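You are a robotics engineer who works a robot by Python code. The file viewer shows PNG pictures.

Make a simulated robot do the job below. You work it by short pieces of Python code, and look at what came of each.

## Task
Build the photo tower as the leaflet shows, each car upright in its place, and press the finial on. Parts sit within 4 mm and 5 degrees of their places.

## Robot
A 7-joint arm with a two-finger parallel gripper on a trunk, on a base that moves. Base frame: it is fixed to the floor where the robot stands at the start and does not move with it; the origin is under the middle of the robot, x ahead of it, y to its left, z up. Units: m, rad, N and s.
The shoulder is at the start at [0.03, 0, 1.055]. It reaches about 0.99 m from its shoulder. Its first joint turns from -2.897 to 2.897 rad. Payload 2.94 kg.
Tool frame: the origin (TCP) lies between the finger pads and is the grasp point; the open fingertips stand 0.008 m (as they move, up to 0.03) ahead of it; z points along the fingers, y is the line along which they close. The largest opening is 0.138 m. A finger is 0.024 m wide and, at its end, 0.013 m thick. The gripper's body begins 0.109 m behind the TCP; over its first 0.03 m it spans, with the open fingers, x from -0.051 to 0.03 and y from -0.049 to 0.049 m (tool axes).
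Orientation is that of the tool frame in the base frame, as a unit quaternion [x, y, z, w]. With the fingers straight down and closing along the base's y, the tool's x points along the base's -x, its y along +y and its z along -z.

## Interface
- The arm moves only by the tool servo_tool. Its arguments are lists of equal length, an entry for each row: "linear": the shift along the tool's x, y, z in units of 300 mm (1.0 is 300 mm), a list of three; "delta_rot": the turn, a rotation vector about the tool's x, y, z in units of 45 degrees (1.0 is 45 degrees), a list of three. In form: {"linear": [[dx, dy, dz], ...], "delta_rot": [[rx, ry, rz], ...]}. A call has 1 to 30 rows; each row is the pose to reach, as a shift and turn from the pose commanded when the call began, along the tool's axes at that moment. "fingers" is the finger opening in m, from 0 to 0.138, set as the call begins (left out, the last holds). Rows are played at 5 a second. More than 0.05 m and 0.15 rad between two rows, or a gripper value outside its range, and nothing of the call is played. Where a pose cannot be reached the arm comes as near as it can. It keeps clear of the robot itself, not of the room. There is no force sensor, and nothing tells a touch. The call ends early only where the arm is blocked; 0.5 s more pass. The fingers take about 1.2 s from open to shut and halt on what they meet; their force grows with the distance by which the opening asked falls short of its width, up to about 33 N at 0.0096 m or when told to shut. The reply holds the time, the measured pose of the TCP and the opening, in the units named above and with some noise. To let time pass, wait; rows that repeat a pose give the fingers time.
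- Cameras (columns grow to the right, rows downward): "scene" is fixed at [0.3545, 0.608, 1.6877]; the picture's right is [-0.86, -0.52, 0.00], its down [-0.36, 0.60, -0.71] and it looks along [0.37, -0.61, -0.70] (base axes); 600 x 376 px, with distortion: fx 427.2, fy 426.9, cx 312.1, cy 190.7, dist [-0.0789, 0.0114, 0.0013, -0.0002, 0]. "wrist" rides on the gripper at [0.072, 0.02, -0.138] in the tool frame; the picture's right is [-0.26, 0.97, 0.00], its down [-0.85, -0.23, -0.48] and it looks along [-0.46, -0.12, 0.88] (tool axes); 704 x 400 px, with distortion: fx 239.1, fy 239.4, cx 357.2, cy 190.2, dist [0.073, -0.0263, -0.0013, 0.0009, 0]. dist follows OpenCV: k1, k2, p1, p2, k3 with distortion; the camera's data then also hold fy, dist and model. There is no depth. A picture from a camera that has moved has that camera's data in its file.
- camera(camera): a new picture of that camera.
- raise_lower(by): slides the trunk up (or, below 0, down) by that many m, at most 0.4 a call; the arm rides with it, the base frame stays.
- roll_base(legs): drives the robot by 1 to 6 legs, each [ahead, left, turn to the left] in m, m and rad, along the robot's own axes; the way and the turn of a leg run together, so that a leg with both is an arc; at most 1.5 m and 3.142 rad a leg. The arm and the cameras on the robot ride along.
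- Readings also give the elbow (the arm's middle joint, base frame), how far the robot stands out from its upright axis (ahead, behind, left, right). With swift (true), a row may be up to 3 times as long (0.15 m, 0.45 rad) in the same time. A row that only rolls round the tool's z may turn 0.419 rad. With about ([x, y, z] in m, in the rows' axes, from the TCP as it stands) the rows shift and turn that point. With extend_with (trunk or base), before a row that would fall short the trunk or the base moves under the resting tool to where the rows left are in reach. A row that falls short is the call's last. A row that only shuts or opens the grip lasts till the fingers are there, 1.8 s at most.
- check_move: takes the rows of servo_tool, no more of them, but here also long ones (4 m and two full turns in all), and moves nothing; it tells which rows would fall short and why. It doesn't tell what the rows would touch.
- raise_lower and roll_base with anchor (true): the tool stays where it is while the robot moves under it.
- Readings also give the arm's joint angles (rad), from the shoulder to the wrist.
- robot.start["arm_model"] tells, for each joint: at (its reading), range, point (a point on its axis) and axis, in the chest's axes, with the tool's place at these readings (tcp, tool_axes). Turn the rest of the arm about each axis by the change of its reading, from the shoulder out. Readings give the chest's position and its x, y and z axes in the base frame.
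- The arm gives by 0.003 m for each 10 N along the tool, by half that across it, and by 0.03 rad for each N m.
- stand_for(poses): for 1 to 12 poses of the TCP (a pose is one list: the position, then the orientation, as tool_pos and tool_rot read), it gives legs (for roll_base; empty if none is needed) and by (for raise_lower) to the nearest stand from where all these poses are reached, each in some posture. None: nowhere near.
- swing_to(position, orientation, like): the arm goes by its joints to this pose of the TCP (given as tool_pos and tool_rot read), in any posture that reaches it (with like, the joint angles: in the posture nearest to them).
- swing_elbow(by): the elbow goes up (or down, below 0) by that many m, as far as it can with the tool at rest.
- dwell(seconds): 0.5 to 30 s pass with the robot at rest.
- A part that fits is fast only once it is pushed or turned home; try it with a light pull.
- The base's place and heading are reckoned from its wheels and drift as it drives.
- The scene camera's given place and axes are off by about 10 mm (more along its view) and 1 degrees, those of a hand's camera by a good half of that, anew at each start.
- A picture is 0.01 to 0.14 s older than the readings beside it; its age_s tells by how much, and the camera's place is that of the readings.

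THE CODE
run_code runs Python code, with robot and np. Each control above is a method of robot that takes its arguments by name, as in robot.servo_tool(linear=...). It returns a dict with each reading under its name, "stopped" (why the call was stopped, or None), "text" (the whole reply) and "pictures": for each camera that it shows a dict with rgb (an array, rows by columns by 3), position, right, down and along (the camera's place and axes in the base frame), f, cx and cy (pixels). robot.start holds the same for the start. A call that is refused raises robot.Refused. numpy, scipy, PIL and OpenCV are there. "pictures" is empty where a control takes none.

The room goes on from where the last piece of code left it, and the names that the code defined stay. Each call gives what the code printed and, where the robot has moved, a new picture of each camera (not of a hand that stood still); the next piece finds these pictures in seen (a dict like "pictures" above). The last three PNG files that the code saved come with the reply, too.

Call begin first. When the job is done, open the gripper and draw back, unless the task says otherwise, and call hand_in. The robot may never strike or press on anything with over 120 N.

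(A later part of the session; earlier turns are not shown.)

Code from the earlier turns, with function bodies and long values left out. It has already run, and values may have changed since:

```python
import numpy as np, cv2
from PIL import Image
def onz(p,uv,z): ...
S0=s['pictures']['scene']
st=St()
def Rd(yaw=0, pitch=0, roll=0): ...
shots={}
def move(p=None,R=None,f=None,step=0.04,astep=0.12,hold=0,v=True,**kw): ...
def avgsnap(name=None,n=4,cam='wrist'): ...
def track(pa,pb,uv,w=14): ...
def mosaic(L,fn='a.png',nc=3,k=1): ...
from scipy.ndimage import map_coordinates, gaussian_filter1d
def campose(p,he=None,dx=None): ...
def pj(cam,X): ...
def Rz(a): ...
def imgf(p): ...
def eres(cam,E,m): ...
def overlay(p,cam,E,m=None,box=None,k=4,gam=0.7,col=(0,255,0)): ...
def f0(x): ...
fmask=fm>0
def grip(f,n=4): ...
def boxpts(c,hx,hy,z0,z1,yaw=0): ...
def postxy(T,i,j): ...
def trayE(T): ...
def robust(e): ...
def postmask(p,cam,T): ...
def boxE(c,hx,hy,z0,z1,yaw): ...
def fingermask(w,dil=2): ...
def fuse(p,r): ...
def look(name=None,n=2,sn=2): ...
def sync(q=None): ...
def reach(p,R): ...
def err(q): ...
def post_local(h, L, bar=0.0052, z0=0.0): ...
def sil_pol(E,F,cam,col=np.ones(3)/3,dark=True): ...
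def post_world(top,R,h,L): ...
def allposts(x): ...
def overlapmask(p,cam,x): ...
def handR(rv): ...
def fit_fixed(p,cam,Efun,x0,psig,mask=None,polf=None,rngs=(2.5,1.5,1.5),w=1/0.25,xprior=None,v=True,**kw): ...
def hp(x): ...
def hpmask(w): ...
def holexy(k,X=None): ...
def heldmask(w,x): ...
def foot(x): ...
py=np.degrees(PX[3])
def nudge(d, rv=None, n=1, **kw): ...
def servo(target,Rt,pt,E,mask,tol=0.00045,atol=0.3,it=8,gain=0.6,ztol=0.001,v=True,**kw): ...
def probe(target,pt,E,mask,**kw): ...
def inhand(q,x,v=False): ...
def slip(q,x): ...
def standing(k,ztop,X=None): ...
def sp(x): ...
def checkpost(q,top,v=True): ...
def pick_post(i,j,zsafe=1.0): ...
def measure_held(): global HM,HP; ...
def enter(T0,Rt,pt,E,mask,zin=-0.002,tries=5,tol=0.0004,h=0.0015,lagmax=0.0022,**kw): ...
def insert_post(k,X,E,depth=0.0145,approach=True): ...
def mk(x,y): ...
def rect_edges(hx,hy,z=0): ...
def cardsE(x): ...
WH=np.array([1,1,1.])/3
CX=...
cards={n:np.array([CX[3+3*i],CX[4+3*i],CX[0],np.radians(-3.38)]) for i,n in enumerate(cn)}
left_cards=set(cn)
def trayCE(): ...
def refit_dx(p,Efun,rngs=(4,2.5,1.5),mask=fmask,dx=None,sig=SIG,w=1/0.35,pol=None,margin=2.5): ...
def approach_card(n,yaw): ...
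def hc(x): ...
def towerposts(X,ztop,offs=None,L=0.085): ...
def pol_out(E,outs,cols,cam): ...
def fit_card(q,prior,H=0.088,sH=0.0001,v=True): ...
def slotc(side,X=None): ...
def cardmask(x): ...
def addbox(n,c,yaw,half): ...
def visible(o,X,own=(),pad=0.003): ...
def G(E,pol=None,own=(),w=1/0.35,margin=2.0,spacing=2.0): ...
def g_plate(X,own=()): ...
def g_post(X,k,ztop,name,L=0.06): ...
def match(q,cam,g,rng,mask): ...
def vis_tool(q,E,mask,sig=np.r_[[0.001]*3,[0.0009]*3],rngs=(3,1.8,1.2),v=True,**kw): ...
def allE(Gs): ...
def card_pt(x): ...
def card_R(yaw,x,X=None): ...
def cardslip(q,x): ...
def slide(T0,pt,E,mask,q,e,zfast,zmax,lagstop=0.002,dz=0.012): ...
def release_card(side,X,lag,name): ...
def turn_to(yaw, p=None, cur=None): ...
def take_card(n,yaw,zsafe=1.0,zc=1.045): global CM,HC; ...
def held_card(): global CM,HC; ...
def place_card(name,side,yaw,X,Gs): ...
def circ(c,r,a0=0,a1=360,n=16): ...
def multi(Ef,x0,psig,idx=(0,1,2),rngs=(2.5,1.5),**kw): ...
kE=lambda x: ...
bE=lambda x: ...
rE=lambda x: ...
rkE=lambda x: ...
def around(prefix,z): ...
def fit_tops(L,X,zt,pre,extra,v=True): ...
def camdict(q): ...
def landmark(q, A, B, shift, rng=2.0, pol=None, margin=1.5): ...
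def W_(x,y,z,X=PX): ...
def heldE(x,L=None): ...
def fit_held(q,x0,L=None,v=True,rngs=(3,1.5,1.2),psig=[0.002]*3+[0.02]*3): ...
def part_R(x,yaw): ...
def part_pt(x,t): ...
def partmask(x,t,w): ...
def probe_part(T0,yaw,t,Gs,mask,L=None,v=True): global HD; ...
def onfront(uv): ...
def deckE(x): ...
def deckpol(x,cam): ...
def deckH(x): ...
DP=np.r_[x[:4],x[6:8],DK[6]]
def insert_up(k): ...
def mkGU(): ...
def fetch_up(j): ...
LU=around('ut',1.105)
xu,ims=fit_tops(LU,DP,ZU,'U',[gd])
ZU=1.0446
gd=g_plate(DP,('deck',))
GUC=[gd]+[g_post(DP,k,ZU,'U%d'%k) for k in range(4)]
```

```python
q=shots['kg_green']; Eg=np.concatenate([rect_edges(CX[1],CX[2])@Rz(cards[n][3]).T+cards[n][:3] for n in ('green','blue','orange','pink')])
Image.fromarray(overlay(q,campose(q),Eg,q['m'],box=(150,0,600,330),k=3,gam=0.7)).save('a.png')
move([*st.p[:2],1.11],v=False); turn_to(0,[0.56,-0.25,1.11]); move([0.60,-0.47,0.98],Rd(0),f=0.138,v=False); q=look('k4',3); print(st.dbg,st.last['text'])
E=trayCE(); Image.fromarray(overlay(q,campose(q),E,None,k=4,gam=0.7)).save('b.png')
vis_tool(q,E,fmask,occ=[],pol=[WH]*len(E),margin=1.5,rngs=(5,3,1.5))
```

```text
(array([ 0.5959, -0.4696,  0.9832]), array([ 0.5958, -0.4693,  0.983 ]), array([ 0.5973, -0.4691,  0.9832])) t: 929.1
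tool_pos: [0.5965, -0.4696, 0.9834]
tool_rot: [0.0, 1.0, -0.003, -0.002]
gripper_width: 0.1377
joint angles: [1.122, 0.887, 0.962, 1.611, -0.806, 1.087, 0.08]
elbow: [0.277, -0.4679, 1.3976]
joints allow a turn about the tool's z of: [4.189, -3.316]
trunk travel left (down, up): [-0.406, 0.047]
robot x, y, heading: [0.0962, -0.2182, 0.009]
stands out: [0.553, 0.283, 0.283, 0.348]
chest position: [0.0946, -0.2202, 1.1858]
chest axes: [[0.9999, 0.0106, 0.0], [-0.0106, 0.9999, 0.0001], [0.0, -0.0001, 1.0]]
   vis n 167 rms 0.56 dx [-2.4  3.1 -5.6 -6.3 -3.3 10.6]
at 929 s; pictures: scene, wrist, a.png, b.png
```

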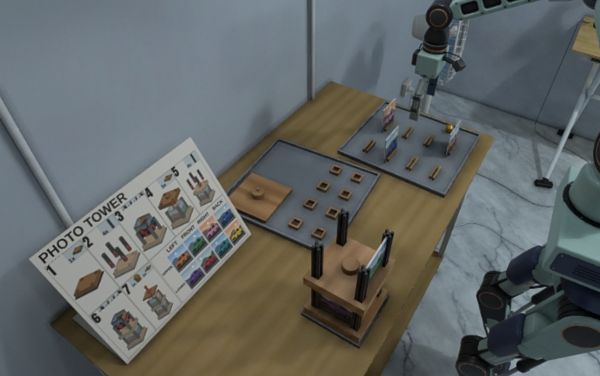

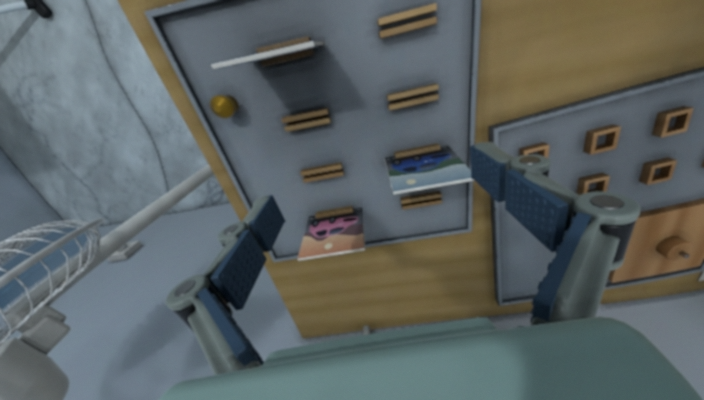

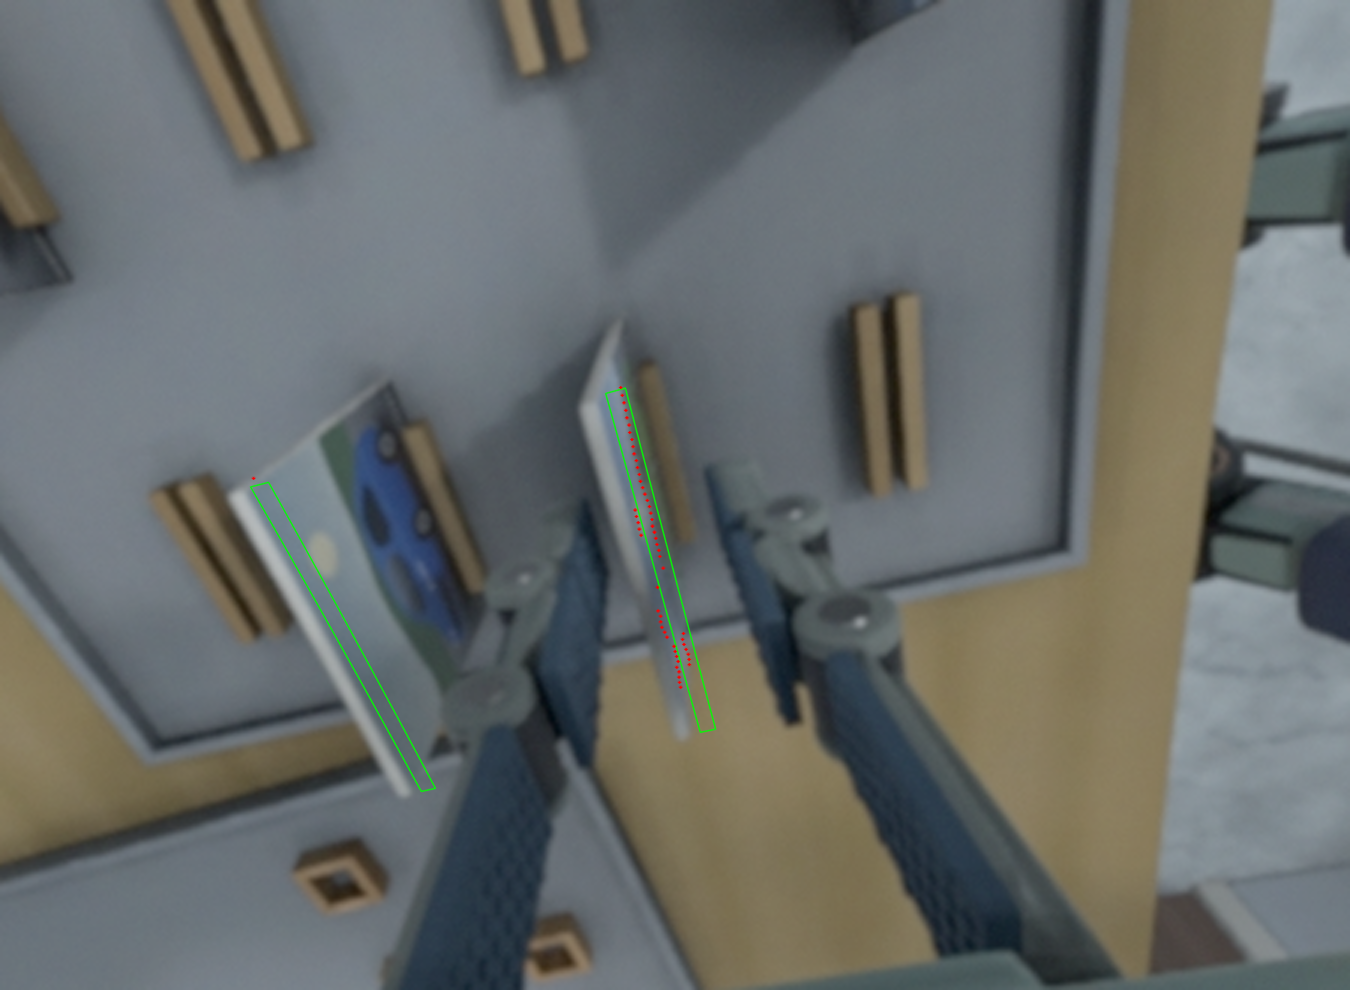

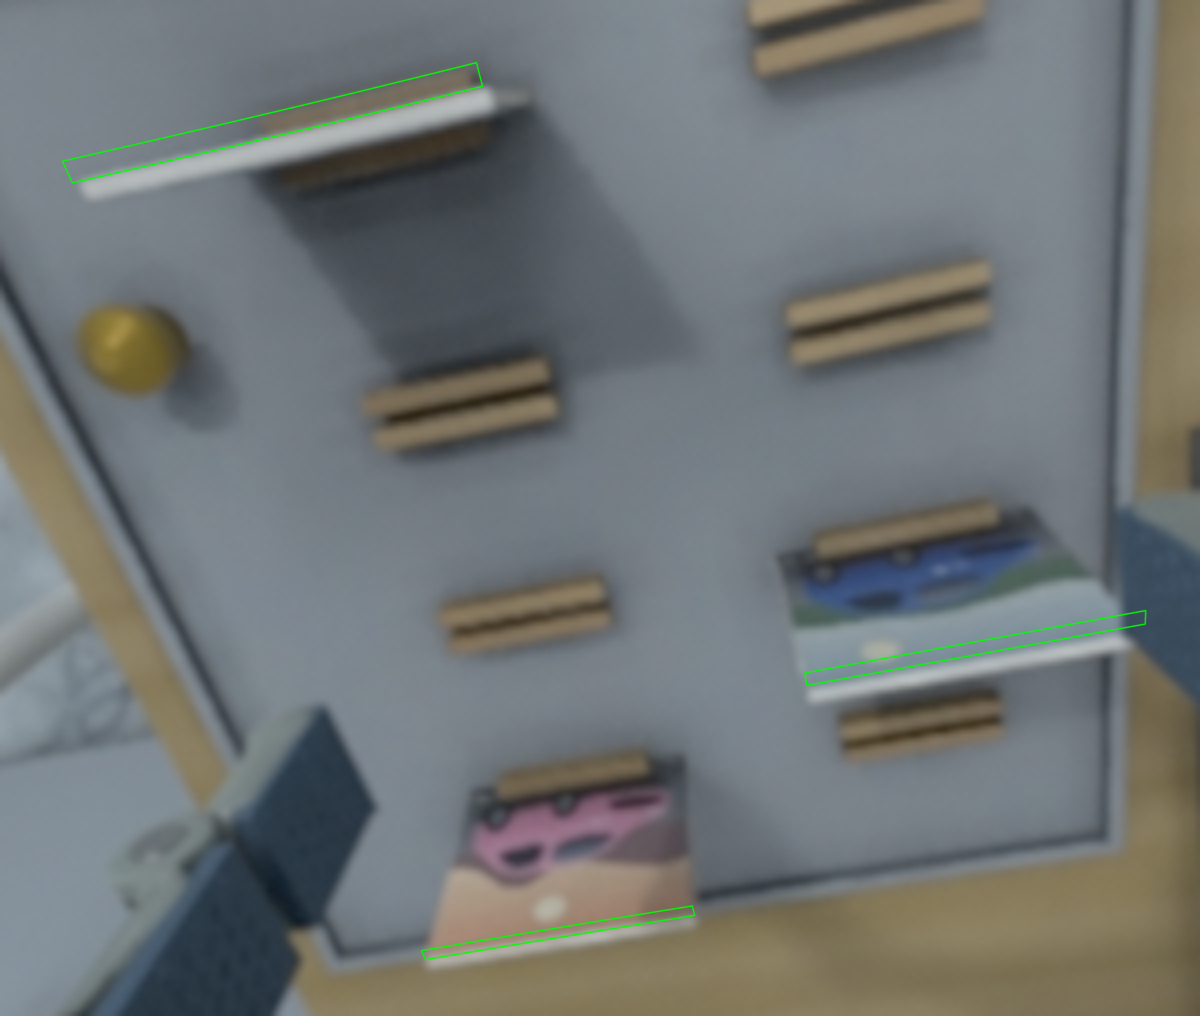

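```python
sc=avgsnap('s_now',4,'scene')
pts={'cardtray near-left':(445,194),'cardtray near-right':(479,134),'cardtray far-left':(341,152),'cardtray far-right':(386,103),'finial':(450,129),'posttray near-left':(328,255),'posttray far-right':(279,140),'posttray near-right':(379,174),'leaflet':(128,362),'basefoot':(358,345),'table corner':(331,82)}
for nm in ('s_pl2','s_kf','s_d','s_now'):
    uv=track(S0,shots[nm],list(pts.values()),w=6); print(nm)
    for (k,u),v in zip(pts.items(),uv): print('   ',k,np.round((onz(S0,v,0.81)-onz(S0,u,0.81))[:2]*1000,1),end=';')
    print()
mosaic([S0['rgb'][90:210,330:500],sc['rgb'][90:210,330:500]],nc=2,k=5,fn='e.png')
```

```text
s_pl2
    cardtray near-left [0.2 0.1];    cardtray near-right [-340.3   43.5];    cardtray far-left [ 10.3 -56.8];    cardtray far-right [50.6 -6.2];    finial [0.1 0. ];    posttray near-left [-49.5 128.5];    posttray far-right [0.1 0. ];    posttray near-right [-0.1  0.2];    leaflet [0. 0.];    basefoot [-0.  0.];    table corner [-0.1  0.1];
s_kf
    cardtray near-left [ 0.8 -0. ];    cardtray near-right [-337.5   56.7];    cardtray far-left [613.3  46.8];    cardtray far-right [0.6 0.3];    finial [1.1 0.1];    posttray near-left [-24.2 -21.7];    posttray far-right [ 0.2 -0. ];    posttray near-right [-23.4 178.4];    leaflet [ 0.6 -0.3];    basefoot [-0.7  0.1];    table corner [-0.2  0.2];
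s_d
    cardtray near-left [5.1 1.1];    cardtray near-right [-297.3  305.8];    cardtray far-left [419.2  65.2];    cardtray far-right [ 4.2 -1. ];    finial [  66.1 -478.8];    posttray near-left [29.1  1.6];    posttray far-right [ 0.6 -0.2];    posttray near-right [ -7.1 187.5];    leaflet [ 0.4 -0.3];    basefoot [-27.1 -62.3];    table corner [-0.1  0.2];
s_now
    cardtray near-left [5.  1.1];    cardtray near-right [-344.2   45.8];    cardtray far-left [-136.7  364.1];    cardtray far-right [ 4.4 -1. ];    finial [3.3 0.3];    posttray near-left [-296.2  211.7];    posttray far-right [ 1.1 -0.6];    posttray near-right [0.1 0.3];    leaflet [-0.5  0.1];    basefoot [-12.3 -14.3];    table corner [ 2.2 -2.4];
at 929 s; pictures: e.png
```

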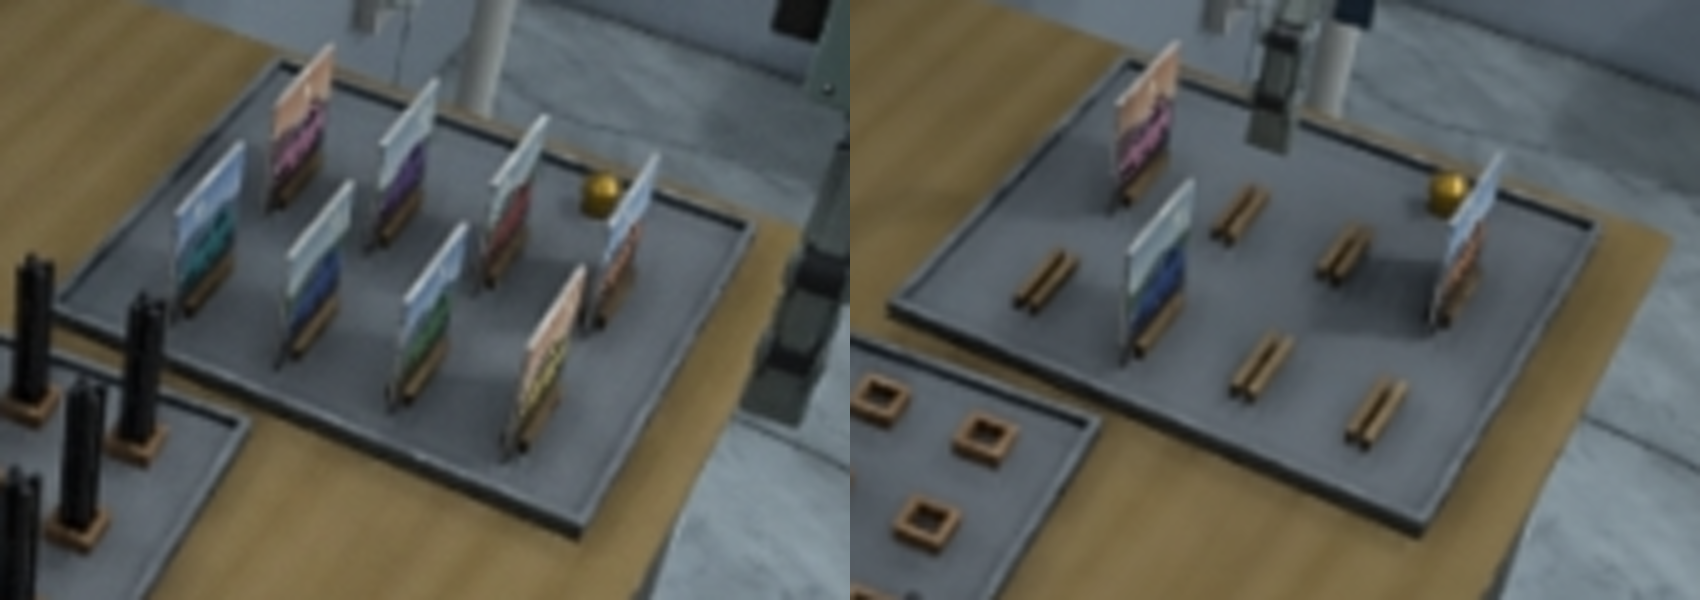

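```python
def update_cards(q,x0=(0,0,0),rngs=(4,2.5,1.5)):
    names_=sorted(left_cards); c0_=np.mean([cards[n][:3] for n in names_],0)
    E0=np.concatenate([rect_edges(CX[1],CX[2])@Rz(cards[n][3]).T+cards[n][:3] for n in names_])
    Ef=lambda x:(E0-c0_)@Rz(x[2]).T+c0_+[x[0],x[1],0]
    x,m=fit_fixed(q,campose(q),Ef,x0,[0.01,0.01,0.03],mask=fingermask(q['w']),polf=lambda x,c:[WH]*len(E0),margin=1.5,rngs=rngs)
    for n in names_: cards[n]=np.r_[Rz(x[2])@(cards[n][:3]-c0_)+c0_+[x[0],x[1],0],cards[n][3]+x[2]]
update_cards(shots['k4'],(0.005,0.0013,0))
def approach_card(n,yaw):
    c=cards[n]; Rg=Rd(yaw+np.degrees(c[3]))
    move([*c[:2],0.98],Rg,f=0.03,v=False); q=sync(look(n=2)); update_cards(q)
    c=cards[n]; Rg=Rd(yaw+np.degrees(c[3])); E=trayCE(); kw=dict(occ=[],pol=[WH]*len(E),margin=1.5)
    move([*c[:2],0.94],Rg,v=False)
    FMk=fingermask(0.03); pt=np.array([0,0.0003,0])
    q,e=servo(np.r_[c[:2],0.935],Rg,pt,E,FMk,tol=0.001,it=3,ztol=0.003,**kw)
    move(np.r_[c[:2],c[2]]-Rg.apply(pt),Rg,v=False,step=0.02)
    q,e=servo(np.r_[c[:2],c[2]],Rg,pt,E,FMk,tol=0.0007,it=5,ztol=0.0015,**kw)
    r_=eres(q['cam'],E,q['m']); print('fit',len(r_),np.sqrt(np.mean(r_**2))); assert len(r_)>60 and np.sqrt(np.mean(r_**2))<0.45
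    pos,R=q['V']; st.cprior=np.r_[R.inv().apply(c[:3]-pos)*[1,0,1]+[0,0.0003,0],0,(R.inv()*Rg).as_rotvec()[1],0]; print('prior',st.cprior*1000)
    return q,E
sync(); r=robot.swing_elbow(by=0.1); st.last=r; print(r['joint angles'],r['elbow']); sync()
take_card('blue',-90)
turn_to(0,[0.54,-0.17,1.045]); held_card()
q=place_card('blue','back',90,DP,GUC)
```

```text
x [  4.59  -0.59 -12.93] sd [0.02 0.12 0.32] n 248 rms 0.33
[0.803, 0.693, 0.436, 1.613, -0.353, 0.916, -0.225] [0.312, -0.3883, 1.4458]
x [ 0.25 -0.47 -2.77] sd [0.09 0.18 1.  ] n 100 rms 0.32
   vis n 99 rms 0.39 dx [ 0.5 -0.9 -1.2  0.1 -0.5 -0.4]
  it 0 miss [0.93 0.67 3.46] [-0.19 -0.34 -0.27]
  it 1 miss [ 0.64  0.7  -0.44] [-0.03  0.32  0.27]
  it 2 miss [-0.25  0.18 -0.47] [ 0.25 -0.11 -0.22]
   vis n 101 rms 0.50 dx [-0.2 -0.7 -1.   0.1 -0.8 -2. ]
  it 0 miss [-1.56 -1.15 -0.16] [-0.48  0.11  0.18]
  it 1 miss [0.74 0.29 0.98] [ 0.29 -0.02 -0.33]
  it 2 miss [-0.29 -0.51  0.05] [-0.15 -0.32  0.15]
  it 3 miss [ 0.64  0.03 -0.05] [-0.01  0.42  0.22]
  it 4 miss [ 0.19  1.14 -0.1 ] [ 0.24 -0.06 -0.33]
  it 5 miss [ 0.02  0.21 -0.09] [-0.16 -0.4   0.16]
fit 103 0.4778979019897324
Traceback (most recent call last):
  File "code86", line 22, in <module>
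    take_card('blue',-90)
    ~~~~~~~~~^^^^^^^^^^^^
  File "code58", line 18, in take_card
    q,E=approach_card(n,yaw); shots['kg_'+n]=q
        ~~~~~~~~~~~~~^^^^^^^
  File "code86", line 18, in approach_card
    r_=eres(q['cam'],E,q['m']); print('fit',len(r_),np.sqrt(np.mean(r_**2))); assert len(r_)>60 and np.sqrt(np.mean(r_**2))<0.45
                                                                                     ^^^^^^^^^^^^^^^^^^^^^^^^^^^^^^^^^^^^^^^^^^^
AssertionError
at 948 s; pictures: scene, wrist
```

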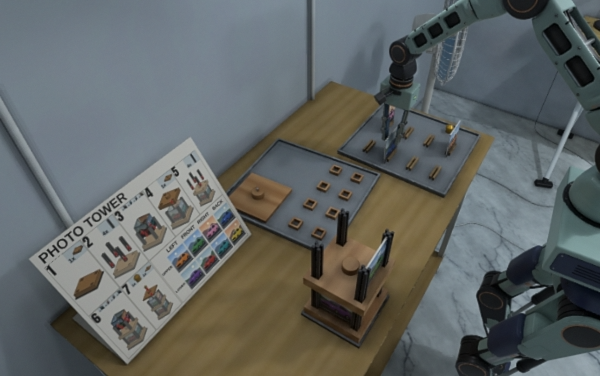

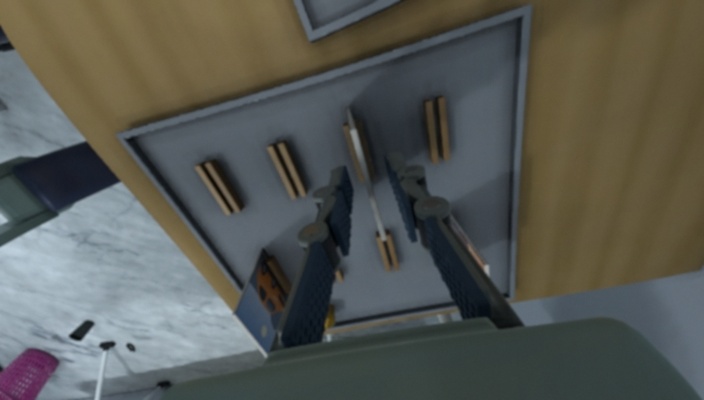

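```python
q=look(n=3); E=trayCE(); vis_tool(q,E,fingermask(0.03),occ=[],pol=[WH]*len(E),margin=1.5)
Image.fromarray(overlay(q,q['cam'],E,q['m'],box=(220,80,510,370),k=5,gam=0.7)).save('a.png')
```

```text
vis n 102 rms 0.48 dx [-0.2 -0.4 -1.3  0.1 -0.8 -2.3]
at 949 s; pictures: scene, wrist, a.png
```

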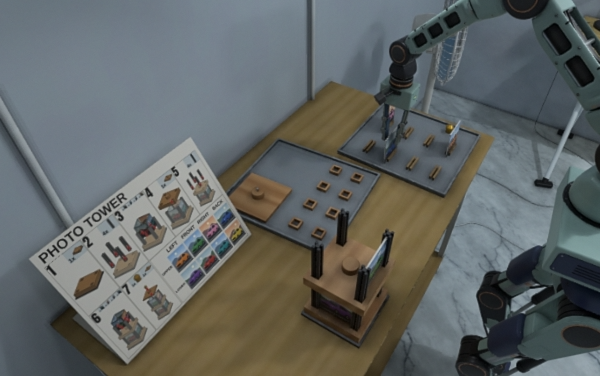

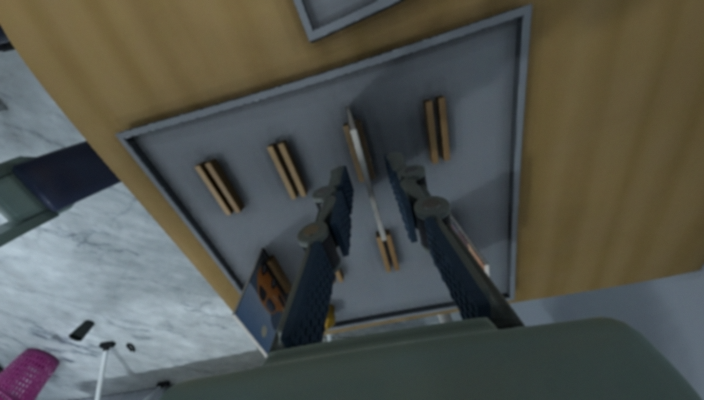

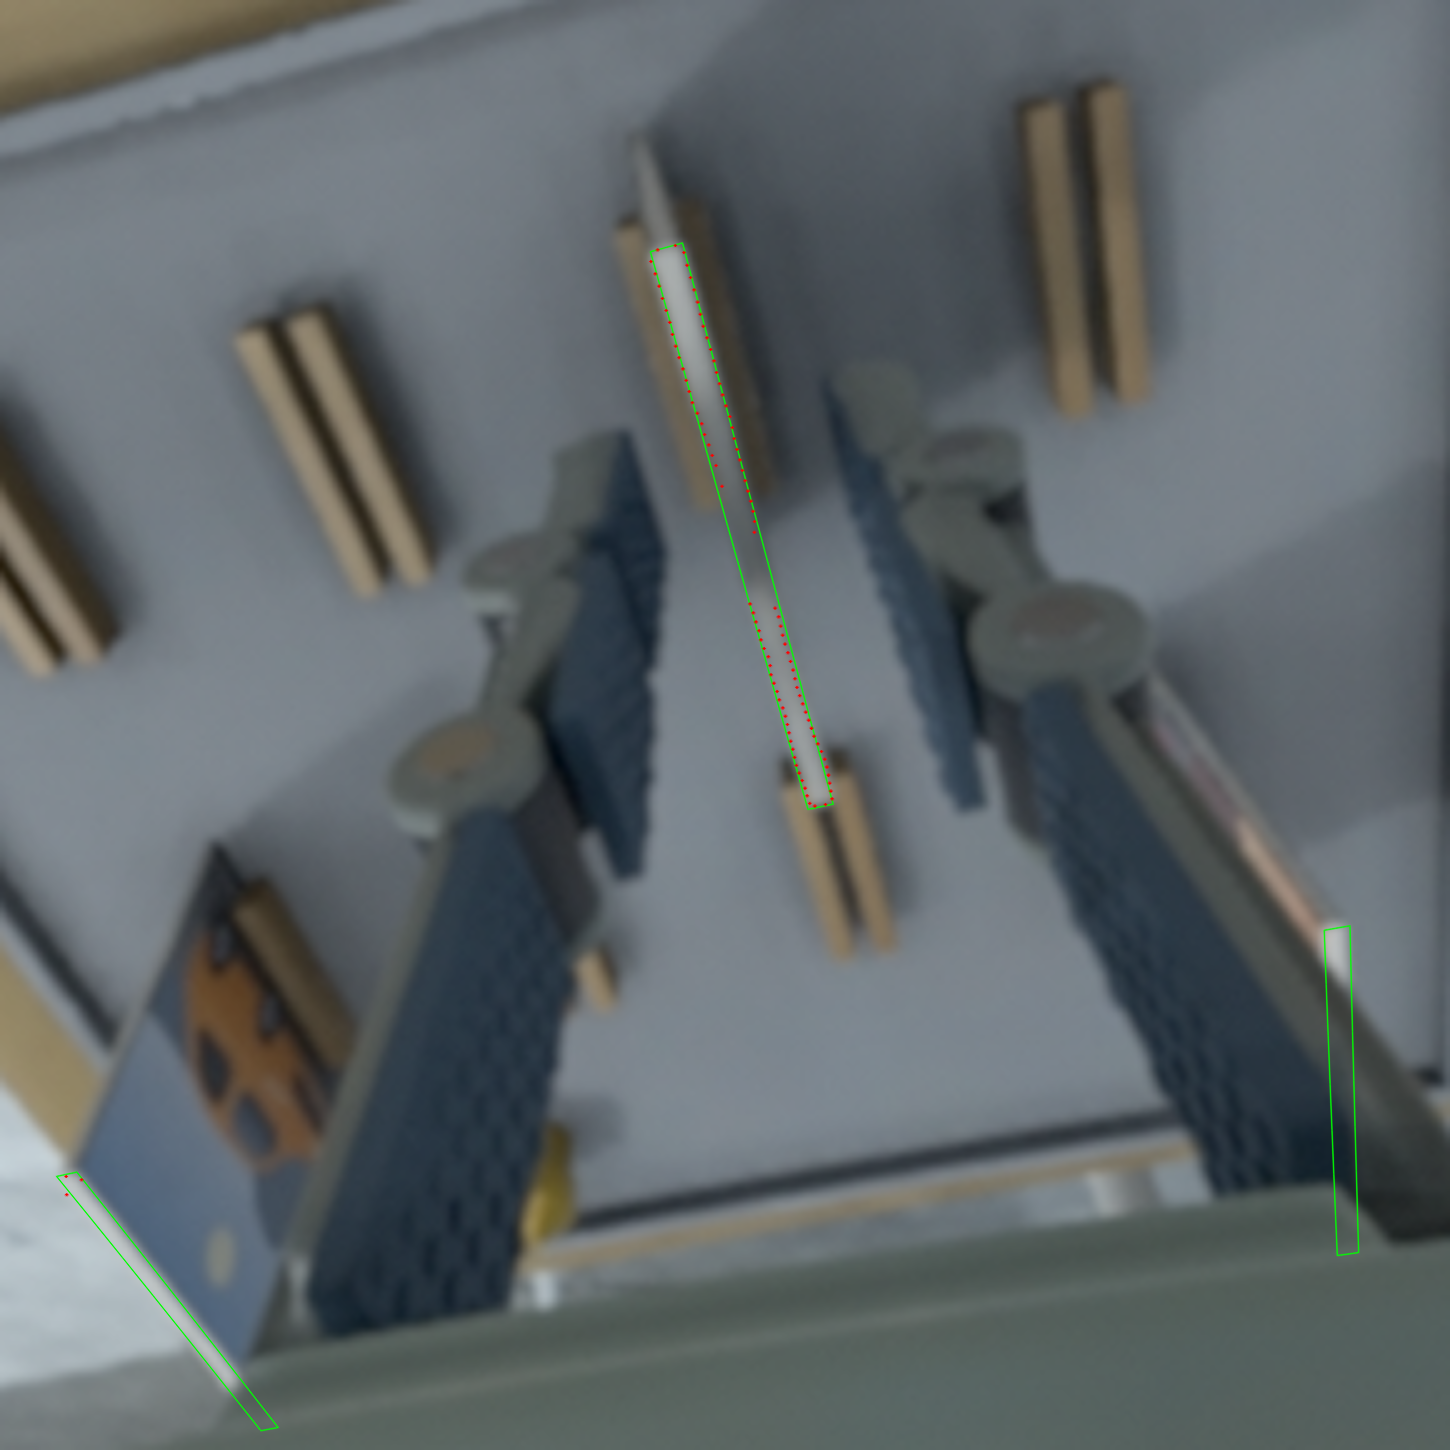

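```python
def card_lean(q,n):
    c=cards[n]; cam=q['cam']; Rk=Rz(c[3]); sg_=np.sign((Rk.T@(cam[0]-c[:3]))[1])
    # brightness along the near end face for candidate leans
    best=[]
    for l in np.arange(-0.012,0.0121,0.0002):
        t=np.linspace(0.35,0.9,14); sc_=[]
        for off in (0,-0.004,0.004):
            P_=np.c_[l*t+off,np.full(len(t),sg_*0.0445),-0.088*t]@Rk.T+c[:3]; U=pj(cam,P_)
            sc_.append(map_coordinates(imgf(q).mean(2),[U[:,1],U[:,0]],order=1).mean())
        best.append((sc_[0]-max(sc_[1:]),l))
    return max(best)
print(card_lean(q,'blue'),onz(camdict(q),(347.2,106.8),0.806)-cards['blue'][:3])
for n in ('red','yellow','purple','teal'):
    sv=cards[n].copy(); print(n,card_lean(shots['kg_'+n],n))
def finish_pick(n,yaw,zc=1.045):
    c=cards[n]; q=look(n=2); E=trayCE(); kw=dict(occ=[],pol=[WH]*len(E),margin=1.5); FMk=fingermask(0.03); vis_tool(q,E,FMk,**kw)
    s_,l=card_lean(q,n); print('lean',s_,l); l=float(np.clip(l,-0.008,0.008))*0.9
    Rg=Rd(yaw+np.degrees(c[3])); pt=np.array([0,0.0003,0]); tg=c[:3]+Rz(c[3])@[l,0,0]
    q,e=servo(tg,Rg,pt,E,FMk,tol=0.0007,atol=0.45,it=5,ztol=0.0015,**kw)
    pos,R=q['V']; st.cprior=np.r_[R.inv().apply(tg-pos)*[1,0,1]+[0,0.0003,0],0,(R.inv()*Rg).as_rotvec()[1],0]; print('prior',st.cprior*1000)
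    shots['kg_'+n]=q
    w=grip(0.0,6); assert 0.002<w<0.006,w
    nudge([0,0,0.018],step=0.005); nudge([0,0,0.10],step=0.03); left_cards.discard(n)
    move([0.56,-0.30,zc],v=False)
finish_pick('blue',-90)
turn_to(0,[0.54,-0.17,1.045]); held_card()
```

```text
(np.float32(5.810646), np.float64(-0.006199999999999985)) [-0.0027  0.0437 -0.0877]
red (np.float32(40.16735), np.float64(-0.00419999999999998))
yellow (np.float32(1.2320366), np.float64(-0.0037999999999999787))
purple (np.float32(33.29418), np.float64(-0.005199999999999982))
teal (np.float32(25.03986), np.float64(-0.004599999999999981))
   vis n 102 rms 0.47 dx [-0.3 -0.3 -1.3  0.1 -0.8 -2.1]
lean 5.817505 -0.0063999999999999856
   vis n 100 rms 0.46 dx [-0.2 -0.3 -1.3  0.1 -0.8 -2.3]
  it 0 miss [ 5.74 -0.22 -0.1 ] [-0.16 -0.4   0.17]
  it 1 miss [ 0.2  -0.13  0.33] [-0.22 -0.28  0.21]
prior [0.1209 0.3    0.3322 0.     3.5061 0.    ]
x [ 0.07 -0.01  0.65  4.33 -1.65  8.57 95.21] sd [0.11 0.03 0.25 1.19 2.28 0.66 1.73] n 162 rms 0.41
[61 27 36 24  4  7  3]
HC [ 0.0944 -0.0147  0.6474  4.3338 -0.4955  6.4266 88.    ]
at 960 s; pictures: scene, wrist, b.png
```

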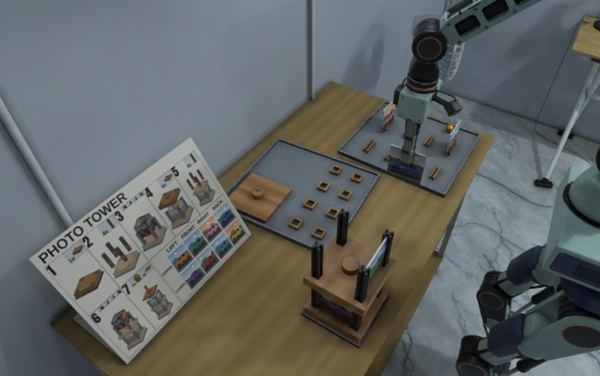

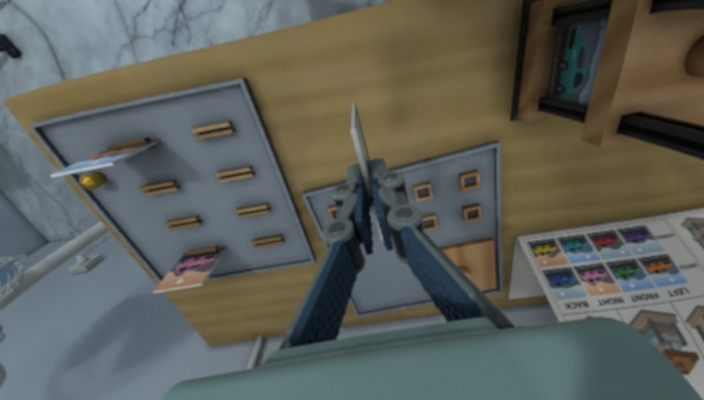

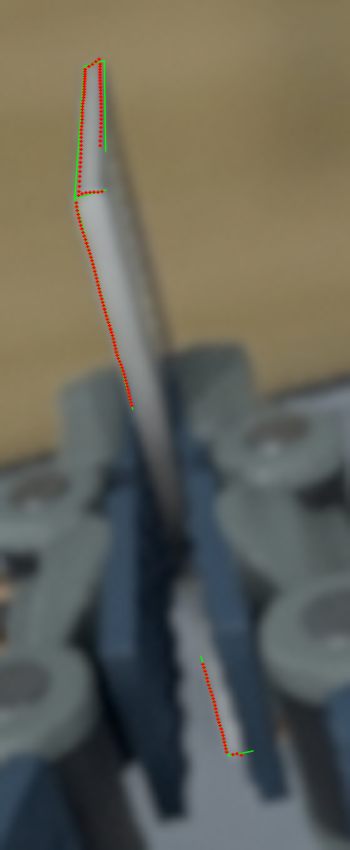

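```python
q=place_card('blue','back',90,DP,GUC)
```

```text
vis [(24, 0.3), (32, 0.19), (23, 0.3), (0, 0), (12, 0.5)] dx [-0.   0.6 -0.3  0.5 -0.4 -0.9]
  it 0 miss [-0.3  -0.27 10.9 ] [0.09 0.   0.05]
  it 1 miss [-0.03 -0.99 -0.87] [0.08 0.08 0.04]
  it 2 miss [-1.48 -0.69 -0.07] [0.05 0.08 0.  ]
  it 3 miss [-0.51 -0.22 -0.13] [0.13 0.11 0.04]
  it 4 miss [-0.53 -0.18 -0.01] [0.15 0.12 0.05]
  it 5 miss [ 0.24 -0.36 -0.88] [0.1  0.02 0.06]
  at [-0.34  0.64  1.75] lag [-0.32  0.76 -0.37] [0.04 0.09 0.02] w 0.0038
  at [ 0.22 -0.37 -0.26] lag [ 0.06  0.07 -0.38] [ 0.04  0.09 -0.07] w 0.0038
  at [ 0.1  -0.13 -2.06] lag [ 0.05  0.19 -0.18] [-0.01  0.08 -0.02] w 0.0038
  at [ 0.21 -0.14 -3.43] lag [0.26 0.19 0.45] [-0.05  0.11 -0.08] w 0.0038
  at [-0.22  0.72 -5.28] lag [-0.16  0.88  0.6 ] [ 0.01  0.05 -0.02] w 0.0038
  at [ -0.11   0.22 -20.77] lag [-0.25  0.69  0.11] [ 0.04 -0.   -0.03] w 0.0038
  at [  0.58  -0.12 -35.74] lag [0.45 0.48 0.14] [0.03 0.04 0.03] w 0.0038
  at [  0.46  -0.1  -51.24] lag [ 0.67  0.48 -0.36] [ 0.01  0.08 -0.05] w 0.0038
  at [ -0.54  -0.33 -66.6 ] lag [-0.06  0.18 -0.72] [ 0.02  0.1  -0.05] w 0.0038
  at [ -0.12  -0.3  -81.57] lag [ 0.14 -0.02 -0.69] [ 0.06  0.13 -0.03] w 0.0038
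  at [ -0.13   0.2  -91.08] lag [ 0.08  0.41 -0.76] [ 0.01  0.14 -0.05] w 0.0038
  at [  0.36   0.51 -92.5 ] lag [ 0.47  0.75 -0.19] [ 0.05  0.12 -0.08] w 0.0038
  at [  0.42   0.58 -94.99] lag [ 0.63  1.13 -0.68] [ 0.02  0.06 -0.06] w 0.0038
  at [  0.29   0.56 -95.58] lag [0.51 1.25 0.73] [ 0.12 -0.07 -0.08] w 0.0038
  at [  0.39   0.57 -95.54] lag [0.81 1.51 2.77] [ 0.13 -0.03 -0.05] w 0.0038
at 993 s; pictures: scene, wrist, a.png
```

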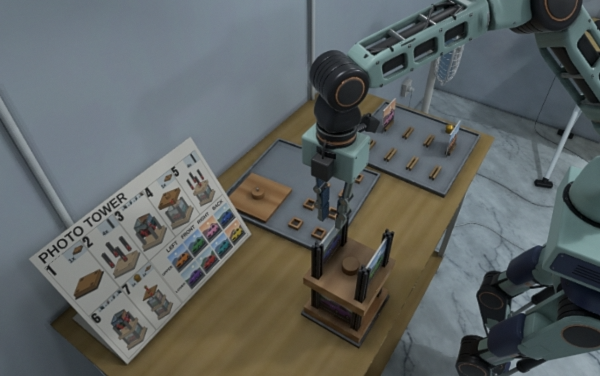

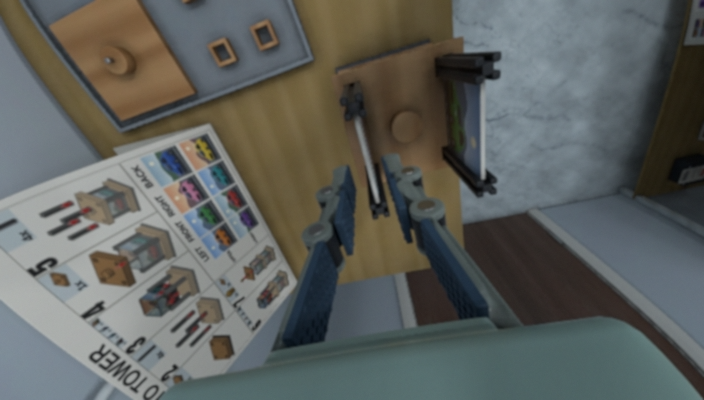

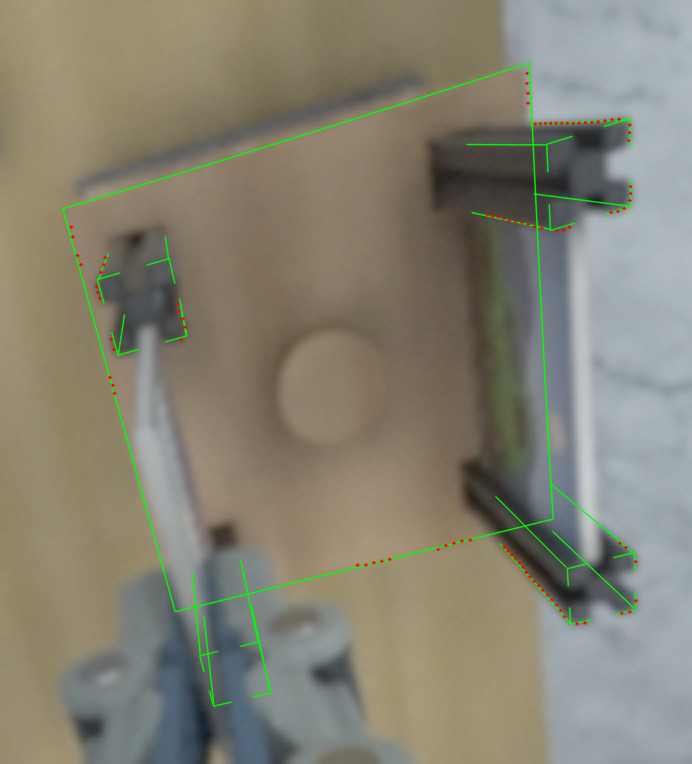

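```python
def line_up(n,yaw,zsafe=1.11):
    c=cards[n]
    if st.p[2]<zsafe: move([*st.p[:2],zsafe],v=False)
    turn_to(yaw+np.degrees(c[3]),[0.56,-0.25,st.p[2]]); move([*c[:2],1.0],v=False)
    Rg=Rd(yaw+np.degrees(c[3]))
    move([*c[:2],0.98],Rg,f=0.03,v=False); q=sync(look(n=2))
    Ef=lambda x:rect_edges(0.0019,CX[2])@Rz(c[3]+x[2]).T+c[:3]+[x[0],x[1],0]
    x,m=fit_fixed(q,campose(q),Ef,[0,0,0],[0.01,0.01,0.02],mask=fingermask(0.03),polf=lambda x,c:[WH]*4,margin=1.2,rngs=(6,3,1.5)); assert len(m['i'])>50
    cards[n]=c=c+[x[0],x[1],0,x[2]]
    Rg=Rd(yaw+np.degrees(c[3])); E=Ef(x)*1; E=rect_edges(0.0019,CX[2])@Rz(c[3]).T+c[:3]; kw=dict(occ=[],pol=[WH]*4,margin=1.5)
    move([*c[:2],0.94],Rg,v=False); FMk=fingermask(0.03); pt=np.array([0,0.0003,0])
    q,e=servo(np.r_[c[:2],0.935],Rg,pt,E,FMk,tol=0.0012,atol=0.45,it=3,ztol=0.003,**kw)
    move(c[:3]-Rg.apply(pt),Rg,v=False,step=0.02); q=look(n=2); st.p,st.R=vis_tool(q,E,FMk,**kw)
    print(card_lean(q,n)); Image.fromarray(overlay(q,q['cam'],E,q['m'],box=(290,80,450,260),k=5,gam=0.7)).save('a.png')
line_up('orange',90)
```

```text
x [ 0.63 -0.18 13.28] sd [0.04 0.2  1.23] n 77 rms 0.42
   vis n 76 rms 0.30 dx [ 0.6  0.  -0.3 -0.  -0.1 -0.9]
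  it 0 miss [-1.23 -3.88  4.88] [-0.06  0.04 -0.1 ]
  it 1 miss [-1.64 -0.52 -0.65] [-0.05 -0.01 -0.16]
  it 2 miss [-0.42  1.54 -1.88] [-0.04  0.03 -0.15]
  it 3 miss [-0.27 -0.92 -0.65] [ 0.02  0.01 -0.13]
   vis n 81 rms 0.38 dx [ 0.1 -0.6 -0.4 -0.1 -0.  -1.3]
(np.float32(35.518555), np.float64(-0.006199999999999985))
at 1006 s; pictures: scene, wrist, a.png
```

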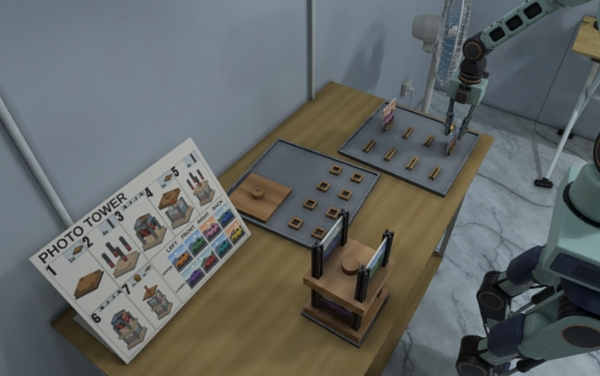

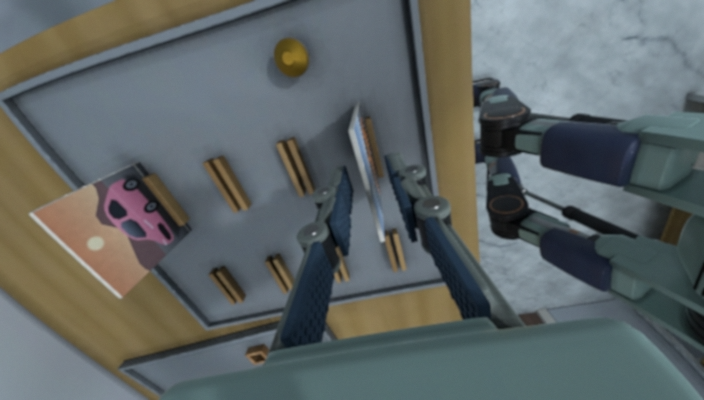

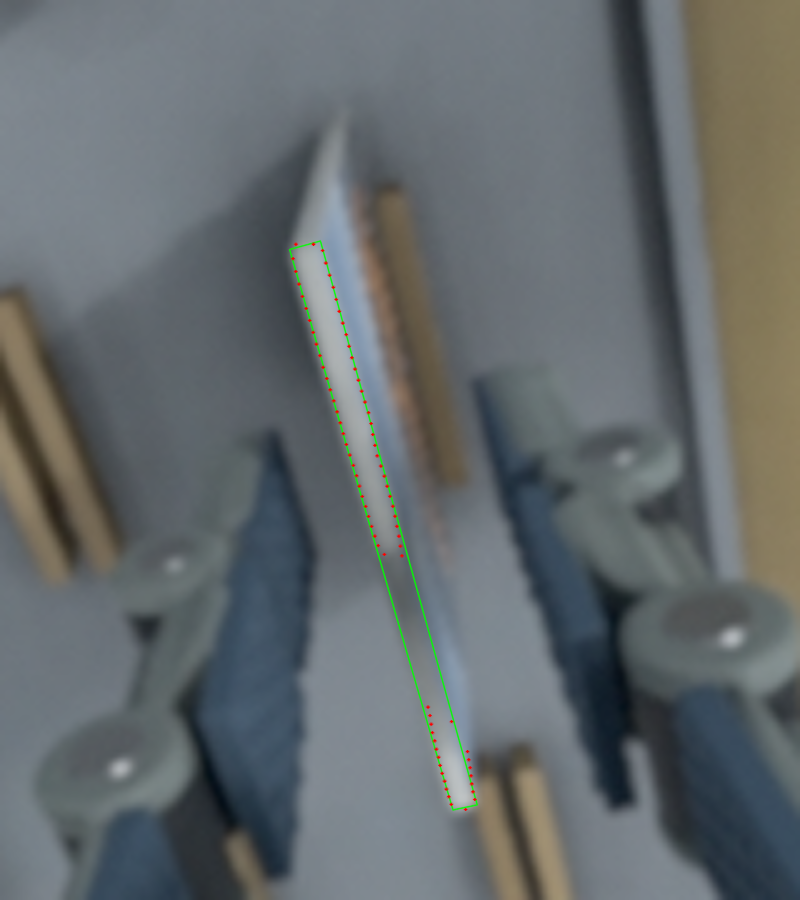

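```python
def finish_pick(n,yaw,zc=1.045):
    c=cards[n]; q=look(n=2); E=rect_edges(0.0019,CX[2])@Rz(c[3]).T+c[:3]; kw=dict(occ=[],pol=[WH]*4,margin=1.5); FMk=fingermask(0.03); vis_tool(q,E,FMk,**kw)
    s_,l=card_lean(q,n); print('lean',s_,l); l=float(np.clip(l,-0.008,0.008))*0.9
    Rg=Rd(yaw+np.degrees(c[3])); pt=np.array([0,0.0003,0]); tg=c[:3]+Rz(c[3])@[l,0,0]
    q,e=servo(tg,Rg,pt,E,FMk,tol=0.0007,atol=0.45,it=5,ztol=0.0015,**kw)
    pos,R=q['V']; st.cprior=np.r_[R.inv().apply(tg-pos)*[1,0,1]+[0,0.0003,0],0,(R.inv()*Rg).as_rotvec()[1],0]; print('prior',st.cprior*1000)
    shots['kg_'+n]=q
    w=grip(0.0,6); assert 0.002<w<0.006,w
    nudge([0,0,0.018],step=0.005); nudge([0,0,0.10],step=0.03); left_cards.discard(n)
    move([0.56,-0.30,zc],v=False)
finish_pick('orange',90)
turn_to(0,[0.54,-0.17,1.045]); held_card()
q=place_card('orange','left',0,DP,GUC)
```

```text
vis n 79 rms 0.34 dx [ 0.2 -0.6 -0.4 -0.1 -0.  -1.3]
lean 36.37996 -0.006199999999999985
   vis n 78 rms 0.36 dx [ 0.1 -0.7 -0.4 -0.1 -0.  -1.4]
  it 0 miss [ 4.66  0.08 -0.51] [-0.06  0.04 -0.11]
  it 1 miss [ 0.13 -0.11 -0.53] [-0.08  0.08 -0.17]
prior [-0.103   0.3    -0.5252  0.     -1.5398  0.    ]
x [-0.11  0.11 -0.61  7.66 -4.53  8.2  92.64] sd [0.11 0.03 0.25 0.96 2.24 0.64 1.64] n 163 rms 0.19
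[61 28 35 23  4  7  5]
HC [-0.1088  0.1109 -0.6069  7.663  -1.3601  6.1501 88.    ]
   vis [(46, 0.25), (24, 0.2), (7, 0.6), (0, 0), (20, 0.22)] dx [-0.2 -0.1  0.7  0.5 -0.  -0.3]
  it 0 miss [-0.81 -1.35 11.58] [-0.2  -0.21 -0.06]
  it 1 miss [-0.09  0.01 -1.26] [-0.18 -0.2  -0.07]
  at [ 0.54 -1.11  2.39] lag [ 0.61 -1.09  0.65] [-0.02  0.02  0.07] w 0.004
  at [ 0.58 -1.   -0.15] lag [ 0.82 -1.55  0.11] [-0.01 -0.05  0.  ] w 0.004
  at [ 0.01 -1.1  -2.45] lag [ 0.61 -2.18 -0.19] [ 0.01 -0.    0.02] w 0.004
  at [ 0.99 -0.67 -3.43] lag [ 1.63 -2.22  0.83] [-0.04  0.02 -0.03] w 0.004
  at [ 0.97 -0.64 -5.92] lag [ 2.04 -2.64  0.34] [ 0.03 -0.02 -0.01] w 0.004
  at [ -0.93  -0.06 -21.8 ] lag [ 0.63 -2.29 -0.54] [-0.02 -0.02  0.01] w 0.004
  at [  0.82  -0.47 -36.58] lag [ 2.04 -2.72 -0.32] [-0.03  0.06  0.04] w 0.004
  at [  0.21  -0.81 -51.05] lag [ 1.64 -3.3   0.21] [-0.03 -0.07 -0.01] w 0.004
  at [ -0.68  -0.43 -67.69] lag [ 0.97 -3.23 -1.43] [-0.09  0.01  0.02] w 0.004
  at [ -0.36  -0.18 -82.04] lag [ 0.95 -3.19 -0.78] [-0.1   0.01  0.04] w 0.004
  at [  1.24  -0.41 -90.21] lag [ 2.3  -3.61  0.01] [-0.04 -0.03  0.06] w 0.004
  at [  1.36  -0.48 -92.24] lag [ 2.87 -3.81 -0.02] [-0.08 -0.07  0.02] w 0.004
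  at [  0.62   0.26 -93.67] lag [ 2.69 -3.44  0.55] [ 0.01 -0.03 -0.05] w 0.004
  at [  0.61   0.17 -93.8 ] lag [ 3.12 -3.48  2.43] [ 0.06  0.05 -0.09] w 0.004
at 1045 s; pictures: scene, wrist, b.png, a.png
```

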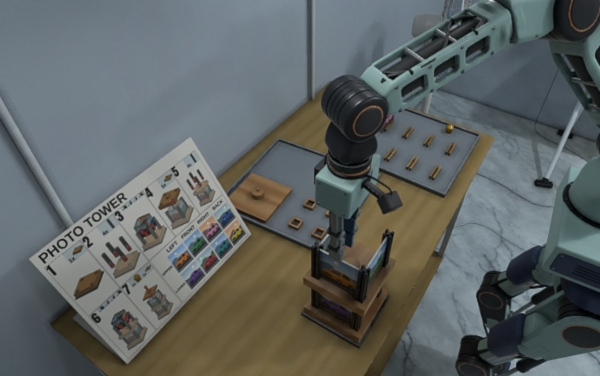

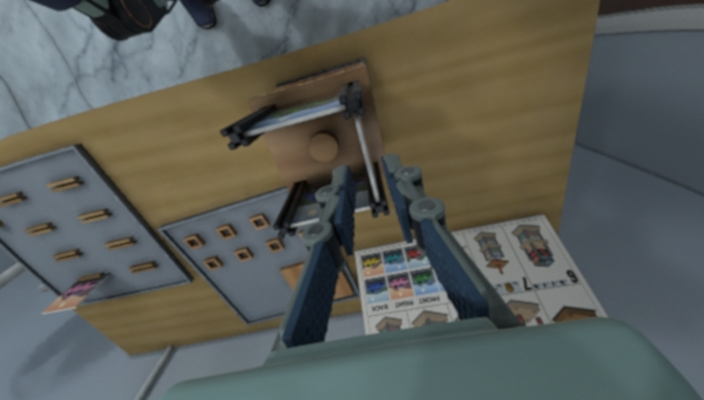

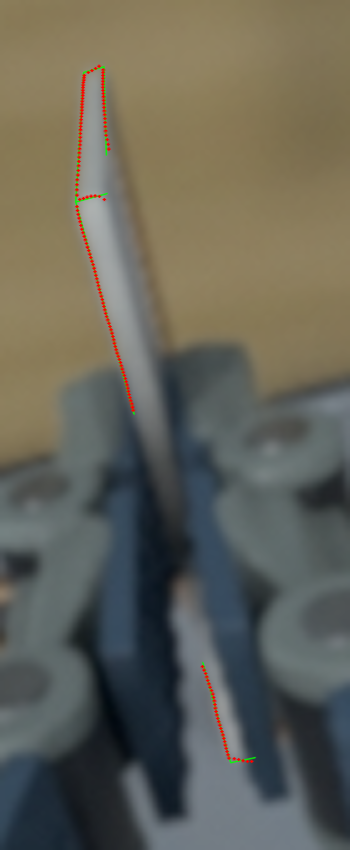

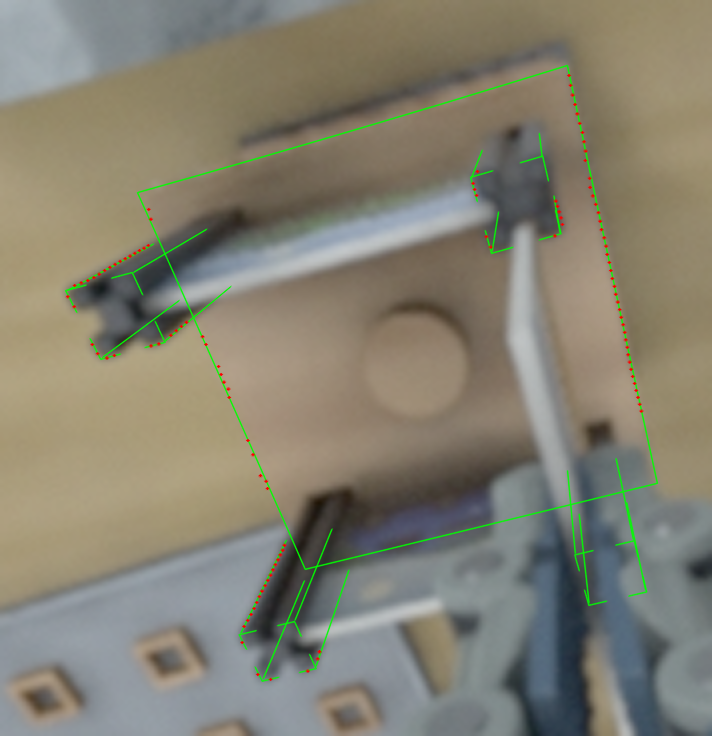

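```python
line_up('pink',-90); print(st.last['joint angles'],reach(st.p+[0,0,0.118],st.R))
```

```text
x [0.31 2.35 4.87] sd [0.03 0.17 1.13] n 88 rms 0.19
   vis n 98 rms 0.30 dx [ 0.3  0.2 -0.4  0.1 -0.1  0.8]
  it 0 miss [1.59 0.07 5.1 ] [ 0.07  0.33 -0.23]
  it 1 miss [-0.54 -0.1   0.81] [ 0.13  0.28 -0.17]
   vis n 105 rms 0.35 dx [ 0.3  1.  -0.   0.1 -0.   0.6]
(np.float32(1.2030869), np.float64(-0.005399999999999983))
[0.541, 1.215, 0.086, 0.794, -0.089, 1.134, 1.176] 0.6870152222369817
at 1056 s; pictures: scene, wrist, a.png
```

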